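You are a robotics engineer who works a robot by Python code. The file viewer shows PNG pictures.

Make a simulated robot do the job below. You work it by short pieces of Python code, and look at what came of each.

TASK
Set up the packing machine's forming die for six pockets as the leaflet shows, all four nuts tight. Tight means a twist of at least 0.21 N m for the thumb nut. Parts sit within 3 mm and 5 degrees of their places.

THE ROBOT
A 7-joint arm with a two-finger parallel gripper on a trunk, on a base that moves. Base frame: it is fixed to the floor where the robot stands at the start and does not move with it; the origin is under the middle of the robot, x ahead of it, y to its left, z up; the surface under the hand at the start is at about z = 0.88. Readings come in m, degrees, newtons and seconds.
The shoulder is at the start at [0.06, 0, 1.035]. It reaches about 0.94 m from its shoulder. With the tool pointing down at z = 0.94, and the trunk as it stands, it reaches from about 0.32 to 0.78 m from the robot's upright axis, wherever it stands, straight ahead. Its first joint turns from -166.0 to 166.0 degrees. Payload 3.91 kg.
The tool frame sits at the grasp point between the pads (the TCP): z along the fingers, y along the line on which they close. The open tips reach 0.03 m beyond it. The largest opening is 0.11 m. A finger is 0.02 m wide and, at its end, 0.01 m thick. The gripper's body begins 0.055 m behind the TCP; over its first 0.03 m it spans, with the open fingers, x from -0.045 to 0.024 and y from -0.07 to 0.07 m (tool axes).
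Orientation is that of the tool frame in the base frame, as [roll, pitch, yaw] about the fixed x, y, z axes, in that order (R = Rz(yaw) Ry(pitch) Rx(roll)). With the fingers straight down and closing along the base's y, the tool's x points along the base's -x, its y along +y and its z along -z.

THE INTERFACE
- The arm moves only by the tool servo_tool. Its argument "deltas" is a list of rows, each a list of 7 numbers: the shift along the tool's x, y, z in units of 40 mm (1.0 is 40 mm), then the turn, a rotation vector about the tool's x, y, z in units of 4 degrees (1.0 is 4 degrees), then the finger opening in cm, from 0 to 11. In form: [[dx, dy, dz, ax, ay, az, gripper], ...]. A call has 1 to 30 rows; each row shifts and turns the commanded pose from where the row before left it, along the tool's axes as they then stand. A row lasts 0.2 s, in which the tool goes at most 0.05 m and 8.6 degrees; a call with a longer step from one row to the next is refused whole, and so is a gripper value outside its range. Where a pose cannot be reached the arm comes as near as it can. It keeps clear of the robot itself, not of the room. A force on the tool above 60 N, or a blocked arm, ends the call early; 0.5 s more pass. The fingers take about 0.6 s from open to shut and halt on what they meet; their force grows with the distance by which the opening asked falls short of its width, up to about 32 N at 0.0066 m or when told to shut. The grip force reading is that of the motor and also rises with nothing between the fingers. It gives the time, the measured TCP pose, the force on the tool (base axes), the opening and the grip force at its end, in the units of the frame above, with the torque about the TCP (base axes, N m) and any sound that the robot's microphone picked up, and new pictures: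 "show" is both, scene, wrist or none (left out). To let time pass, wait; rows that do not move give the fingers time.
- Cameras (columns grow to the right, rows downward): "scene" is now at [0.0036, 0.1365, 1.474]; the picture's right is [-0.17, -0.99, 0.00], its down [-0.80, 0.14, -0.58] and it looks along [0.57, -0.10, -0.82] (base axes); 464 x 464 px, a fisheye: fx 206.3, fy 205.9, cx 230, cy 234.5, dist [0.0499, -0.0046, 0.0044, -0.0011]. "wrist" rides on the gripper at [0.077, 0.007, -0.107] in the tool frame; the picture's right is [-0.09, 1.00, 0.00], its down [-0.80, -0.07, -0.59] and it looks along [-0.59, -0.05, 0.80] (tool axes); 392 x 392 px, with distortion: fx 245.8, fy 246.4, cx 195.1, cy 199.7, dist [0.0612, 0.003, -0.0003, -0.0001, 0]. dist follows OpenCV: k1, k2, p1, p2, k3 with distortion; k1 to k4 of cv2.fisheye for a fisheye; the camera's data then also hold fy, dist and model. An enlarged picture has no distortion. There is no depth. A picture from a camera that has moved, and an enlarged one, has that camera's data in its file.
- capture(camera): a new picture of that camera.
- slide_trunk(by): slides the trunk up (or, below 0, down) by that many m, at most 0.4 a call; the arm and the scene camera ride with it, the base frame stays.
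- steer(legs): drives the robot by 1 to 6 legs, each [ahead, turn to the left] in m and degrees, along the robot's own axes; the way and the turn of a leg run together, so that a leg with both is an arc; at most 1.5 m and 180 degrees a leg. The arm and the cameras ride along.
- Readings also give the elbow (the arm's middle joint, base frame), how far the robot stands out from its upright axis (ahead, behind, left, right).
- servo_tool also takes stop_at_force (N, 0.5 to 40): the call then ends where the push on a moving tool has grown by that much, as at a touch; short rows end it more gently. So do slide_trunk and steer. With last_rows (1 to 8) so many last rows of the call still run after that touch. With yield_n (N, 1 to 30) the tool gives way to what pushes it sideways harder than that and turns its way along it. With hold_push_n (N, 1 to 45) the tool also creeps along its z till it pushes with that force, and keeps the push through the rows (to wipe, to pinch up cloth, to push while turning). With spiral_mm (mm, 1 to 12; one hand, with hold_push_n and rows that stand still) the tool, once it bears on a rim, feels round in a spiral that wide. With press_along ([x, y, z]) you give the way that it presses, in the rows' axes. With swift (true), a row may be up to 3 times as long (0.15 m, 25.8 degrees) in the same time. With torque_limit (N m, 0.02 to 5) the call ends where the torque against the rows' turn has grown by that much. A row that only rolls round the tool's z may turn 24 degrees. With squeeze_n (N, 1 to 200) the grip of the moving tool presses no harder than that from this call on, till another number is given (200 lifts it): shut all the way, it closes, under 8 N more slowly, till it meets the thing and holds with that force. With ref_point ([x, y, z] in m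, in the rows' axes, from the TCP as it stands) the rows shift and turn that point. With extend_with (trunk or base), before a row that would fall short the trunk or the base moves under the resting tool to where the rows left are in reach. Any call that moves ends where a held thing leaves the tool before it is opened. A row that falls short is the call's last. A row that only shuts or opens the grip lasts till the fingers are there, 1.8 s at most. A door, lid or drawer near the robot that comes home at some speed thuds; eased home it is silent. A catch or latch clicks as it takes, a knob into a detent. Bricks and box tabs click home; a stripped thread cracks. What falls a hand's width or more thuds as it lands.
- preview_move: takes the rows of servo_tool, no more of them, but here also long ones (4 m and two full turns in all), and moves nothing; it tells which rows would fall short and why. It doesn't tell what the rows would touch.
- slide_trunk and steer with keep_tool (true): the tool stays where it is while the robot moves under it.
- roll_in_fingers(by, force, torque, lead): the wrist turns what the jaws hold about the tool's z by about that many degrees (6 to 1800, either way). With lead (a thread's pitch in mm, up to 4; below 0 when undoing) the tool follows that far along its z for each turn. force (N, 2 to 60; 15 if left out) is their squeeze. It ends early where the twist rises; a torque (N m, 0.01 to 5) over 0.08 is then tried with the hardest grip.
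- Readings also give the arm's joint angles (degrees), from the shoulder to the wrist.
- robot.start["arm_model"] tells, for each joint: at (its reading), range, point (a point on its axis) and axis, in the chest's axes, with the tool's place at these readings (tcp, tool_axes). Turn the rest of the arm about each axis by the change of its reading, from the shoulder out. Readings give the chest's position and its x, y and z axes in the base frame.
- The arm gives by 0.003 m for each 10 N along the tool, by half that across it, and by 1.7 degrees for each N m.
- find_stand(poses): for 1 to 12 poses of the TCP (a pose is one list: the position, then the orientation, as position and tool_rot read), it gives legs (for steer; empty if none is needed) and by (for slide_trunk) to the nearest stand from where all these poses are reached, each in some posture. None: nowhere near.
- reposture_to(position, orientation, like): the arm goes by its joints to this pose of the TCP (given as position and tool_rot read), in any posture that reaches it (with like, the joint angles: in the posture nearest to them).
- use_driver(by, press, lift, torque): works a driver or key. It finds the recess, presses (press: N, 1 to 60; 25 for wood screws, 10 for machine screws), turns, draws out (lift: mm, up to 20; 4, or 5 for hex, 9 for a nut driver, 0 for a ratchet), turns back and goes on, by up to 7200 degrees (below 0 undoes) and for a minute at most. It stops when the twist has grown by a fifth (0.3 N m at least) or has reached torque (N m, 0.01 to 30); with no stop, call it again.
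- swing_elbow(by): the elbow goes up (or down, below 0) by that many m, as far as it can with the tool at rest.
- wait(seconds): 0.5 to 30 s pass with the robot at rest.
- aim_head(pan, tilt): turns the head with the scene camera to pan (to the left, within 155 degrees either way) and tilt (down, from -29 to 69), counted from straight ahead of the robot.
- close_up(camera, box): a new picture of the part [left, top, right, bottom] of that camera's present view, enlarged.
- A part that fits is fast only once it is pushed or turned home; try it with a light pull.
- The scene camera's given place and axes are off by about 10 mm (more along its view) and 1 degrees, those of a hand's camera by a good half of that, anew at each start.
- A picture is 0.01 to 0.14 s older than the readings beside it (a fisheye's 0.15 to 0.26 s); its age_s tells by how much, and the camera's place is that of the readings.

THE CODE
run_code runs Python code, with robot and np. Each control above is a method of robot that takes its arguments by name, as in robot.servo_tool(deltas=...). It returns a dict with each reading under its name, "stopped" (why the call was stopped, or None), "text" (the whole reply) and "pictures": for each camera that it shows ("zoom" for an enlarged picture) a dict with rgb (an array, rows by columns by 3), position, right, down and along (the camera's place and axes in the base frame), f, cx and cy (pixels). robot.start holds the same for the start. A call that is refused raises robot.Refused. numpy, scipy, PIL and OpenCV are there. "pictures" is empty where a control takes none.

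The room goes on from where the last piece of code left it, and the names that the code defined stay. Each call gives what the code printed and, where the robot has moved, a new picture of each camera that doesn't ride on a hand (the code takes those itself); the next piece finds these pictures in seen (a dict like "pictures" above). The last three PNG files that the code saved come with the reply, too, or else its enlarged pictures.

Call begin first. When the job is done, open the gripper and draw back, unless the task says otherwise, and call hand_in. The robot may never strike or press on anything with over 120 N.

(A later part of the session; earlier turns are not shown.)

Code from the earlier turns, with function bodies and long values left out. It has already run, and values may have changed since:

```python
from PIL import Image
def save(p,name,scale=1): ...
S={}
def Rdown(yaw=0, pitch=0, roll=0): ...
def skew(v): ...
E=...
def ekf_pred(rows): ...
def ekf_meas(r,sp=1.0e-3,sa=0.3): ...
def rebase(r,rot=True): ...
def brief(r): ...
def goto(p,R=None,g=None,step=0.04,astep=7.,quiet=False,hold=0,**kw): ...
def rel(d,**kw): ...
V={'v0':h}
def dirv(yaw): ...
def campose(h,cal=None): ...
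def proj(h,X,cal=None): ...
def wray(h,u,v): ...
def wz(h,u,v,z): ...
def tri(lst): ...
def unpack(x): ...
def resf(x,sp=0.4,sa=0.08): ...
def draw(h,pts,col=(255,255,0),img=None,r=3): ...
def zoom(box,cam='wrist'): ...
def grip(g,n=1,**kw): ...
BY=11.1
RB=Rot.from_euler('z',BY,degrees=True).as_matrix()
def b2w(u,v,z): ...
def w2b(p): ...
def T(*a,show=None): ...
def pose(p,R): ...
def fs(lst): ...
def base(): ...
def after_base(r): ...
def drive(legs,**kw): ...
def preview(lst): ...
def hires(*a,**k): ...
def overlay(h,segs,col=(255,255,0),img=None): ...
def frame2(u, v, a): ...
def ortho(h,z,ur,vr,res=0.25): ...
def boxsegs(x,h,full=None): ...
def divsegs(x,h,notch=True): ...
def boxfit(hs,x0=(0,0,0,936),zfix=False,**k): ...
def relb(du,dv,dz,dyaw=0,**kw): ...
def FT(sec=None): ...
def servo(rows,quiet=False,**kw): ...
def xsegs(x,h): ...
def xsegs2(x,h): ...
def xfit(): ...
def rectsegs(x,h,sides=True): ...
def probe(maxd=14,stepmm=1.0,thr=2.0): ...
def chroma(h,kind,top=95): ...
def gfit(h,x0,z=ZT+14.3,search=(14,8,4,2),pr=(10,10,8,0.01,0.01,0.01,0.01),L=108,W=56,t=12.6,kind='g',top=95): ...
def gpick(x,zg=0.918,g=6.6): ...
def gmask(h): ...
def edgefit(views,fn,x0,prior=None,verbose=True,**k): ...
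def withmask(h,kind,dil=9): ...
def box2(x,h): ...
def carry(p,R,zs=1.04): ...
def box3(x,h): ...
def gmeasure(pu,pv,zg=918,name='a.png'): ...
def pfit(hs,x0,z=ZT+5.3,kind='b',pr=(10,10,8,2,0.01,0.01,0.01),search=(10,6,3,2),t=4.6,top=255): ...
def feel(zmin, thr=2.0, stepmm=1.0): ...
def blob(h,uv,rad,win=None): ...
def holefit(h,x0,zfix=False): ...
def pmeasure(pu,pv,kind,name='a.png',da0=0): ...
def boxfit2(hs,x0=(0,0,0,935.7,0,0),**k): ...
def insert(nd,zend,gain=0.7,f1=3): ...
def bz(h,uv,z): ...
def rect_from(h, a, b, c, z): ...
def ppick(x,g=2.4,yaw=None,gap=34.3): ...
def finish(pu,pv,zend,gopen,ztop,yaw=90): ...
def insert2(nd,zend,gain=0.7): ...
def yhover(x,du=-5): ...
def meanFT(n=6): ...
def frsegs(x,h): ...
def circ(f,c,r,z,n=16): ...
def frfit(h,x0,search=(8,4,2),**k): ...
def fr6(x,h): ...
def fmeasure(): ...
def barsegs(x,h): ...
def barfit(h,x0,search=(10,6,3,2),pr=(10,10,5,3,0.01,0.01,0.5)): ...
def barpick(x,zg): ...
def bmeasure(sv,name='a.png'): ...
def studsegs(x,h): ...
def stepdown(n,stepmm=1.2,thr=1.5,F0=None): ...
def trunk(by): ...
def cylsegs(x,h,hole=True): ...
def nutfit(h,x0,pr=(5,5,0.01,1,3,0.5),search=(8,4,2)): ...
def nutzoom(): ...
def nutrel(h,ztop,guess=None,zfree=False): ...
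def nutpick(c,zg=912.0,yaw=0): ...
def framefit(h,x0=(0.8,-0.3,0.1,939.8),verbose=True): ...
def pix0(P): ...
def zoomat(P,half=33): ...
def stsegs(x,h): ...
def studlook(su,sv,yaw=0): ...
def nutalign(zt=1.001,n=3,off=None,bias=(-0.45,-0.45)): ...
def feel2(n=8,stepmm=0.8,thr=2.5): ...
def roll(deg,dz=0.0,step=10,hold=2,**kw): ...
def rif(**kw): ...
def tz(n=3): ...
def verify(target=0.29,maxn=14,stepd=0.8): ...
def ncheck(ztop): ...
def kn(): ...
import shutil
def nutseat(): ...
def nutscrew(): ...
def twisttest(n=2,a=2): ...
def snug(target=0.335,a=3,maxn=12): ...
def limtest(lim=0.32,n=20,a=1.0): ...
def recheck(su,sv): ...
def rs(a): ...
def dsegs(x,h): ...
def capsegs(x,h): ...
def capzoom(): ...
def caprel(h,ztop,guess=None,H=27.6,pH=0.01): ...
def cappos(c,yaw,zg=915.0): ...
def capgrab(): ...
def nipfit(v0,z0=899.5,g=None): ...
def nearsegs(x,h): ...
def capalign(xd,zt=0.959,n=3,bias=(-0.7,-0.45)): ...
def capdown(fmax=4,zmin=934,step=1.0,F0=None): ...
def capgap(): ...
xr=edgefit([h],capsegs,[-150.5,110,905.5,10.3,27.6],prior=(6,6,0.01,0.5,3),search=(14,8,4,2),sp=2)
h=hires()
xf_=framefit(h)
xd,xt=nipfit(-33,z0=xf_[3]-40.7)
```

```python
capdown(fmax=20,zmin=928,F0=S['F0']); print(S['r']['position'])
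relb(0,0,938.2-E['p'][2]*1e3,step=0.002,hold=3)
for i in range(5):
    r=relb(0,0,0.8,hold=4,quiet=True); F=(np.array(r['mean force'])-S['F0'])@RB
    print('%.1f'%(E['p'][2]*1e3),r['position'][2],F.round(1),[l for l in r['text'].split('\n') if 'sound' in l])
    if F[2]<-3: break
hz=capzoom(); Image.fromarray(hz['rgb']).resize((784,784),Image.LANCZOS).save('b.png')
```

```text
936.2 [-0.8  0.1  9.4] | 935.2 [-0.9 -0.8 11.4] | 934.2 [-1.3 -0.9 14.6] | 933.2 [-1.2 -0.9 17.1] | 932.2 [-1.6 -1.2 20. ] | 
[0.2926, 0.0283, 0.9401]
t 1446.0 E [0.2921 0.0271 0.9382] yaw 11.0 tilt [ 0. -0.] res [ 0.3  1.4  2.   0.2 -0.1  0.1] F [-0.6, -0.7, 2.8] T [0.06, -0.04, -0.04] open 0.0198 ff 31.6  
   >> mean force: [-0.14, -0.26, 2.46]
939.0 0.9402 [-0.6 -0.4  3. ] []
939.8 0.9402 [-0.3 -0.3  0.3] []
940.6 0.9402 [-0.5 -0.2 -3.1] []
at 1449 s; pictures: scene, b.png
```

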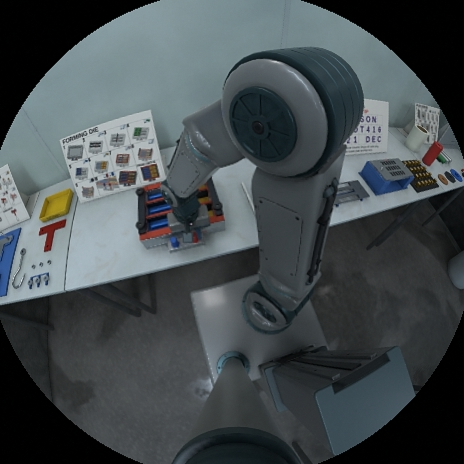

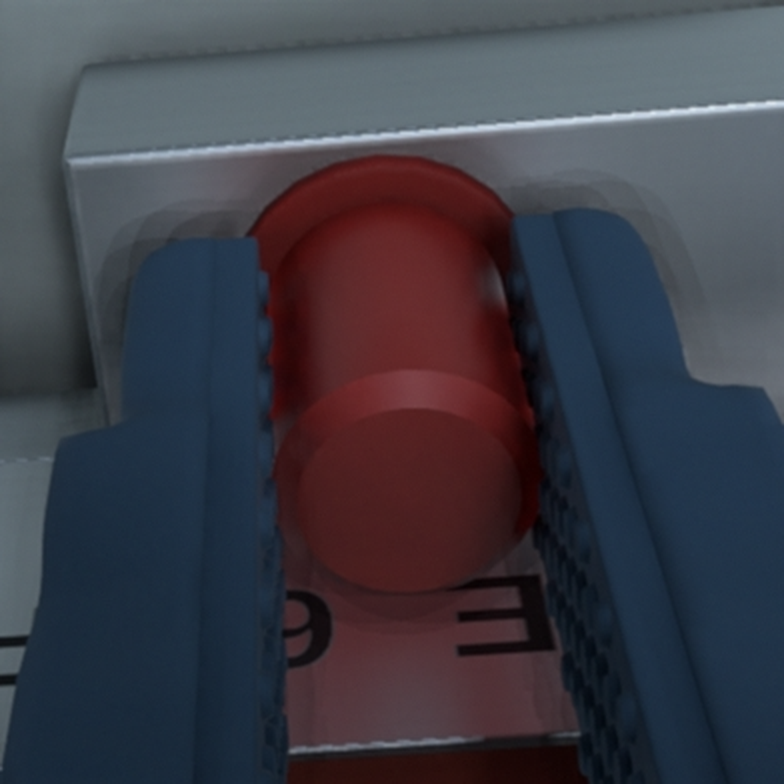

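```python
relb(0,0,-3.8,step=0.002,hold=3)
relb(0,0,3.0,step=0.002,hold=2)
grip(3.8,3)
relb(0,0,60,step=0.008,hold=2)
goto(b2w(-0.12,0.0,1.02),Rdown(BY),g=8,step=0.02,hold=3)
h=hires(); save(h,'a.png')
goto(b2w(0.045,0.0,1.12),Rdown(BY),g=11,step=0.02,hold=3)
h=hires(); save(h,'b.png'); V['final']=h
```

```text
t 1450.4 E [0.2921 0.0271 0.9368] yaw 11.0 tilt [ 0. -0.] res [ 0.3  1.3  3.4  0.3 -0.   0.1] F [-0.7, 1.3, 8.0] T [-0.03, 0.04, 0.0] open 0.0198 ff 32.1  
   >> mean force: [-0.46, 0.59, 7.82]
t 1451.3 E [0.2921 0.0271 0.9398] yaw 11.0 tilt [ 0. -0.] res [0.4 1.3 0.4 0.2 0.1 0.1] F [-2.7, 3.0, -0.1] T [0.09, -0.01, -0.01] open 0.0198 ff 32.4  
   >> mean force: [-2.8, 1.61, -0.6]
t 1452.3 E [0.2921 0.0271 0.9398] yaw 11.0 tilt [ 0. -0.] res [ 0.4 -0.7 -0.5  0.2  0.1  0.1] F [0.3, -0.4, -0.2] T [0.02, -0.02, 0.01] open 0.0374 ff 0.0  
   >> mean force: [-0.71, 0.53, -0.33]
t 1454.4 E [0.2921 0.027  0.9997] yaw 11.0 tilt [ 0. -0.] res [ 0.5 -0.7 -0.5  0.2  0.1  0.1] F [-0.5, 0.1, -0.2] T [-0.01, -0.03, -0.01] open 0.0374 ff 0.1  
   >> mean force: [-0.32, -0.08, 0.44]
t 1455.7 E [0.3055 0.0632 1.0199] yaw 11.1 tilt [-0. -0.] res [-1.1 -0.9 -1.4  0.1  0.   0. ] F [-0.1, -0.3, -0.2] T [0.0, -0.01, 0.01] open 0.0794 ff 0.0  
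   >> mean force: [0.18, 0.21, 0.36]
t 1458.4 E [0.4679 0.0955 1.1192] yaw 11.1 tilt [0.  0.1] res [ 0.5  1.8 -3.4  0.1  0.   0. ] F [-0.9, -0.6, 0.3] T [0.02, 0.01, -0.03] open 0.1095 ff 0.1  
   >> mean force: [0.11, 0.12, 0.56]
at 1458 s; pictures: scene, a.png, b.png
```

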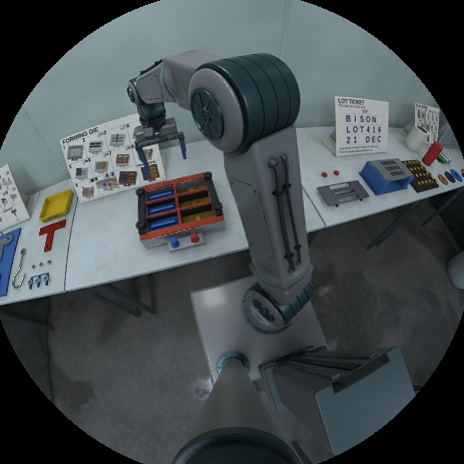

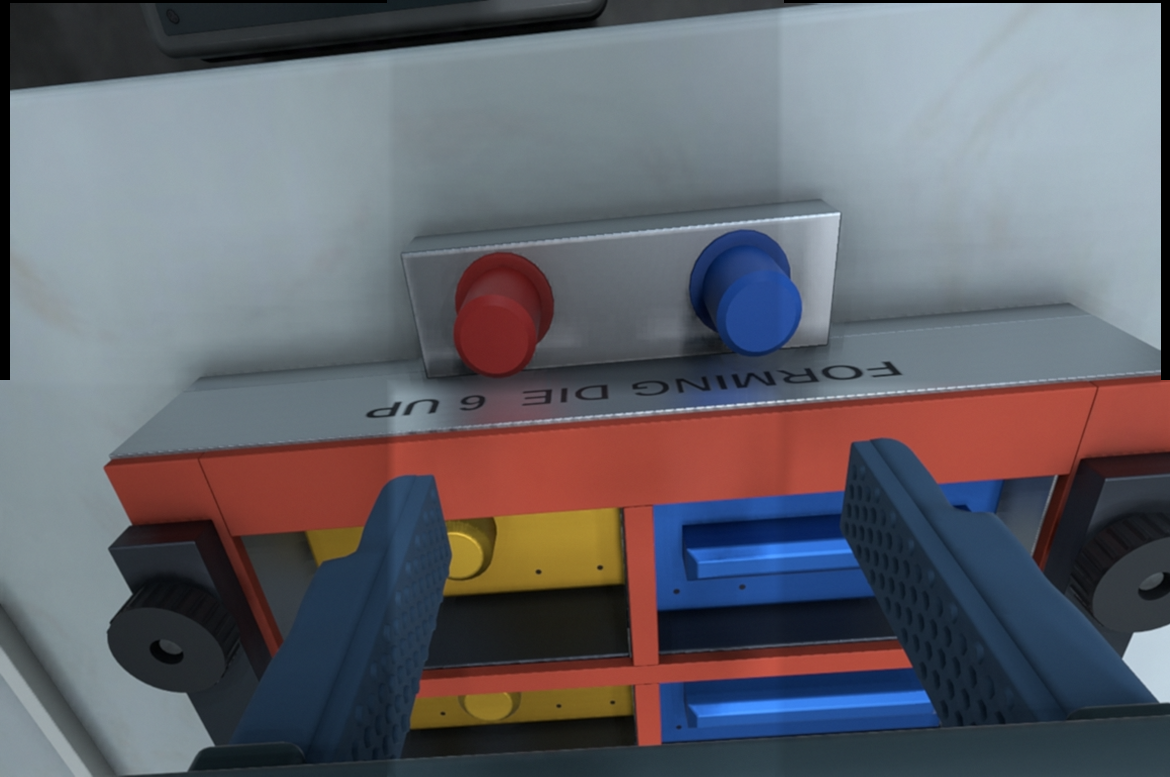

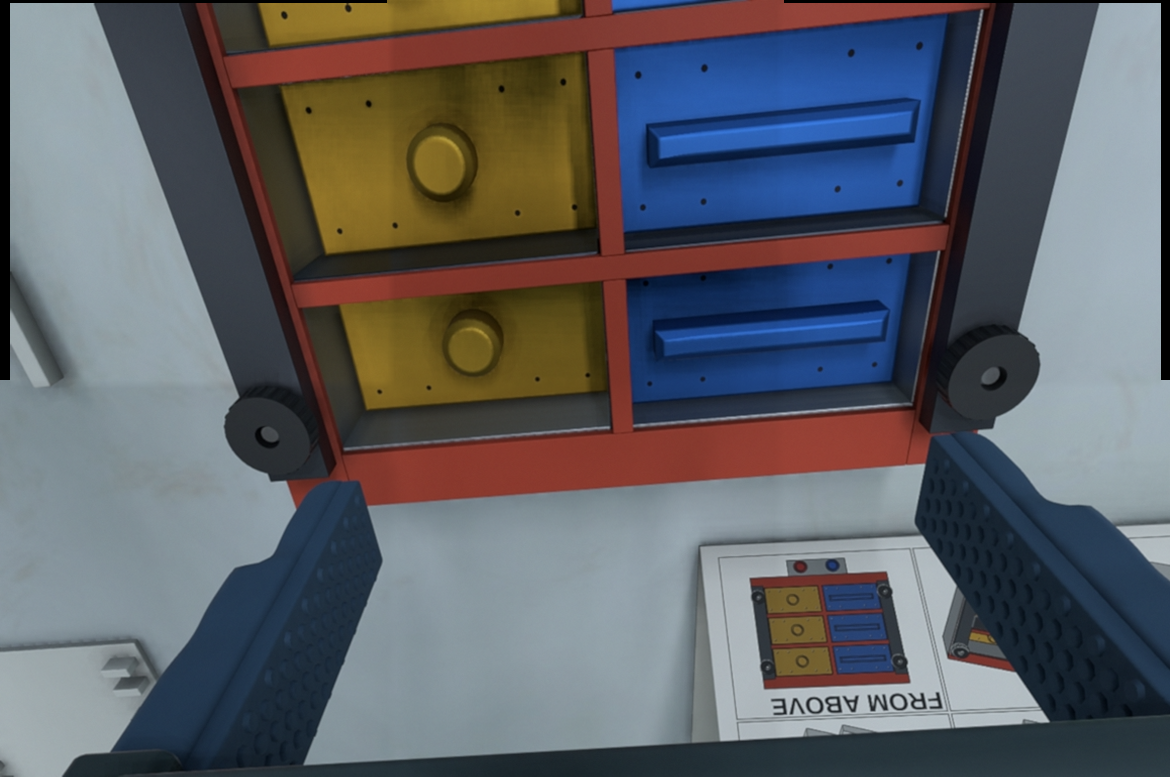

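```python
goto(b2w(-0.07,0.0,1.17),Rdown(BY),g=11,step=0.02,hold=3)
h=hires(); save(h,'a.png'); xf_=framefit(h)
goto(b2w(-0.08,-0.25,1.17),Rdown(BY),g=11,step=0.03,hold=3)
z=robot.close_up(camera='scene',box=[128,165,236,262]); Image.fromarray(z['pictures']['zoom']['rgb']).resize((928,834),Image.LANCZOS).save('b.png')
Image.fromarray(robot.start['pictures']['scene']['rgb']).save('c.png')
```

```text
t 1460.5 E [0.3549 0.073  1.17  ] yaw 11.1 tilt [0. 0.] res [0.8 0.5 0.  0.1 0.  0. ] F [-0.3, 0.4, -0.8] T [-0.01, -0.02, 0.01] open 0.1095 ff 0.0  
   >> mean force: [-0.18, -0.17, 0.43]
fit [  1.86  -0.65  -0.01 940.78] n 845 mad 0.38
t 1463.0 E [ 0.3932 -0.175   1.1693] yaw 11.1 tilt [-0.1  0. ] res [ 0.7 -2.2 -1.9  0.2  0.   0. ] F [-0.4, -1.1, -0.2] T [0.0, 0.0, -0.01] open 0.1095 ff 0.0  
   >> mean force: [0.49, -0.46, 0.08]
at 1463 s; pictures: scene, a.png, b.png, c.png
```

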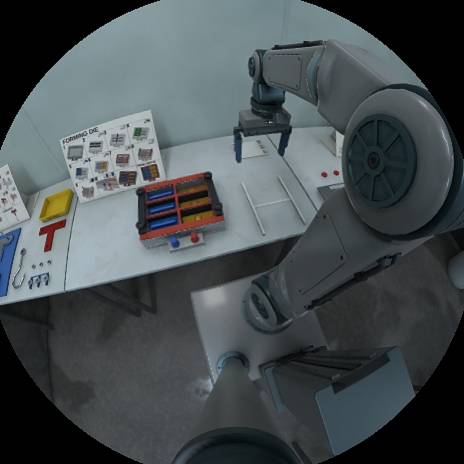

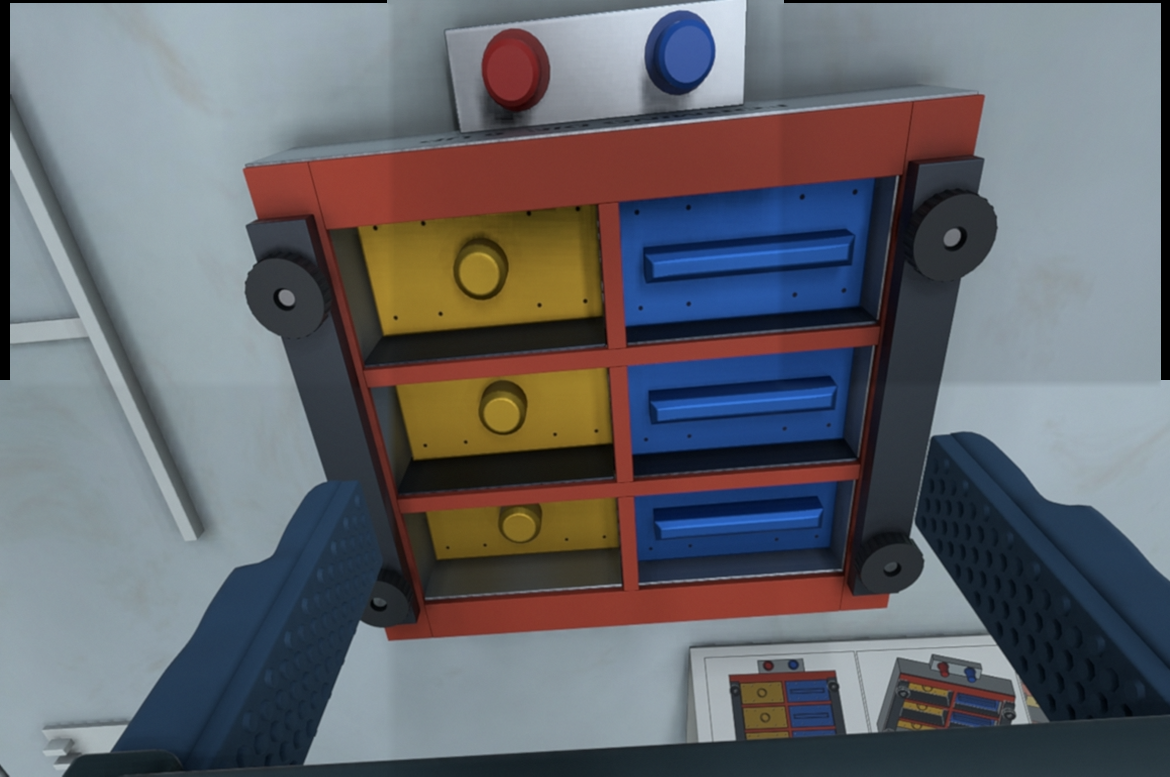

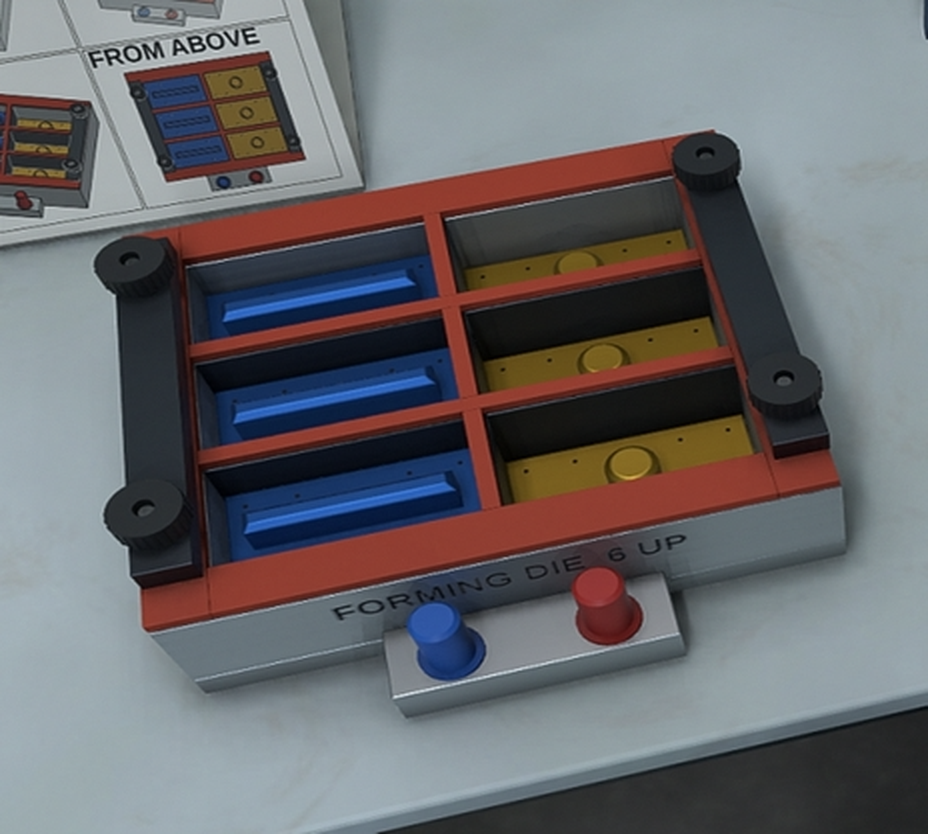

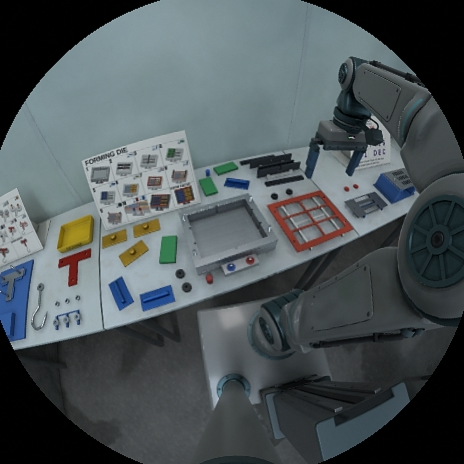

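Request:
hand_in()

```text
Handed in.
```

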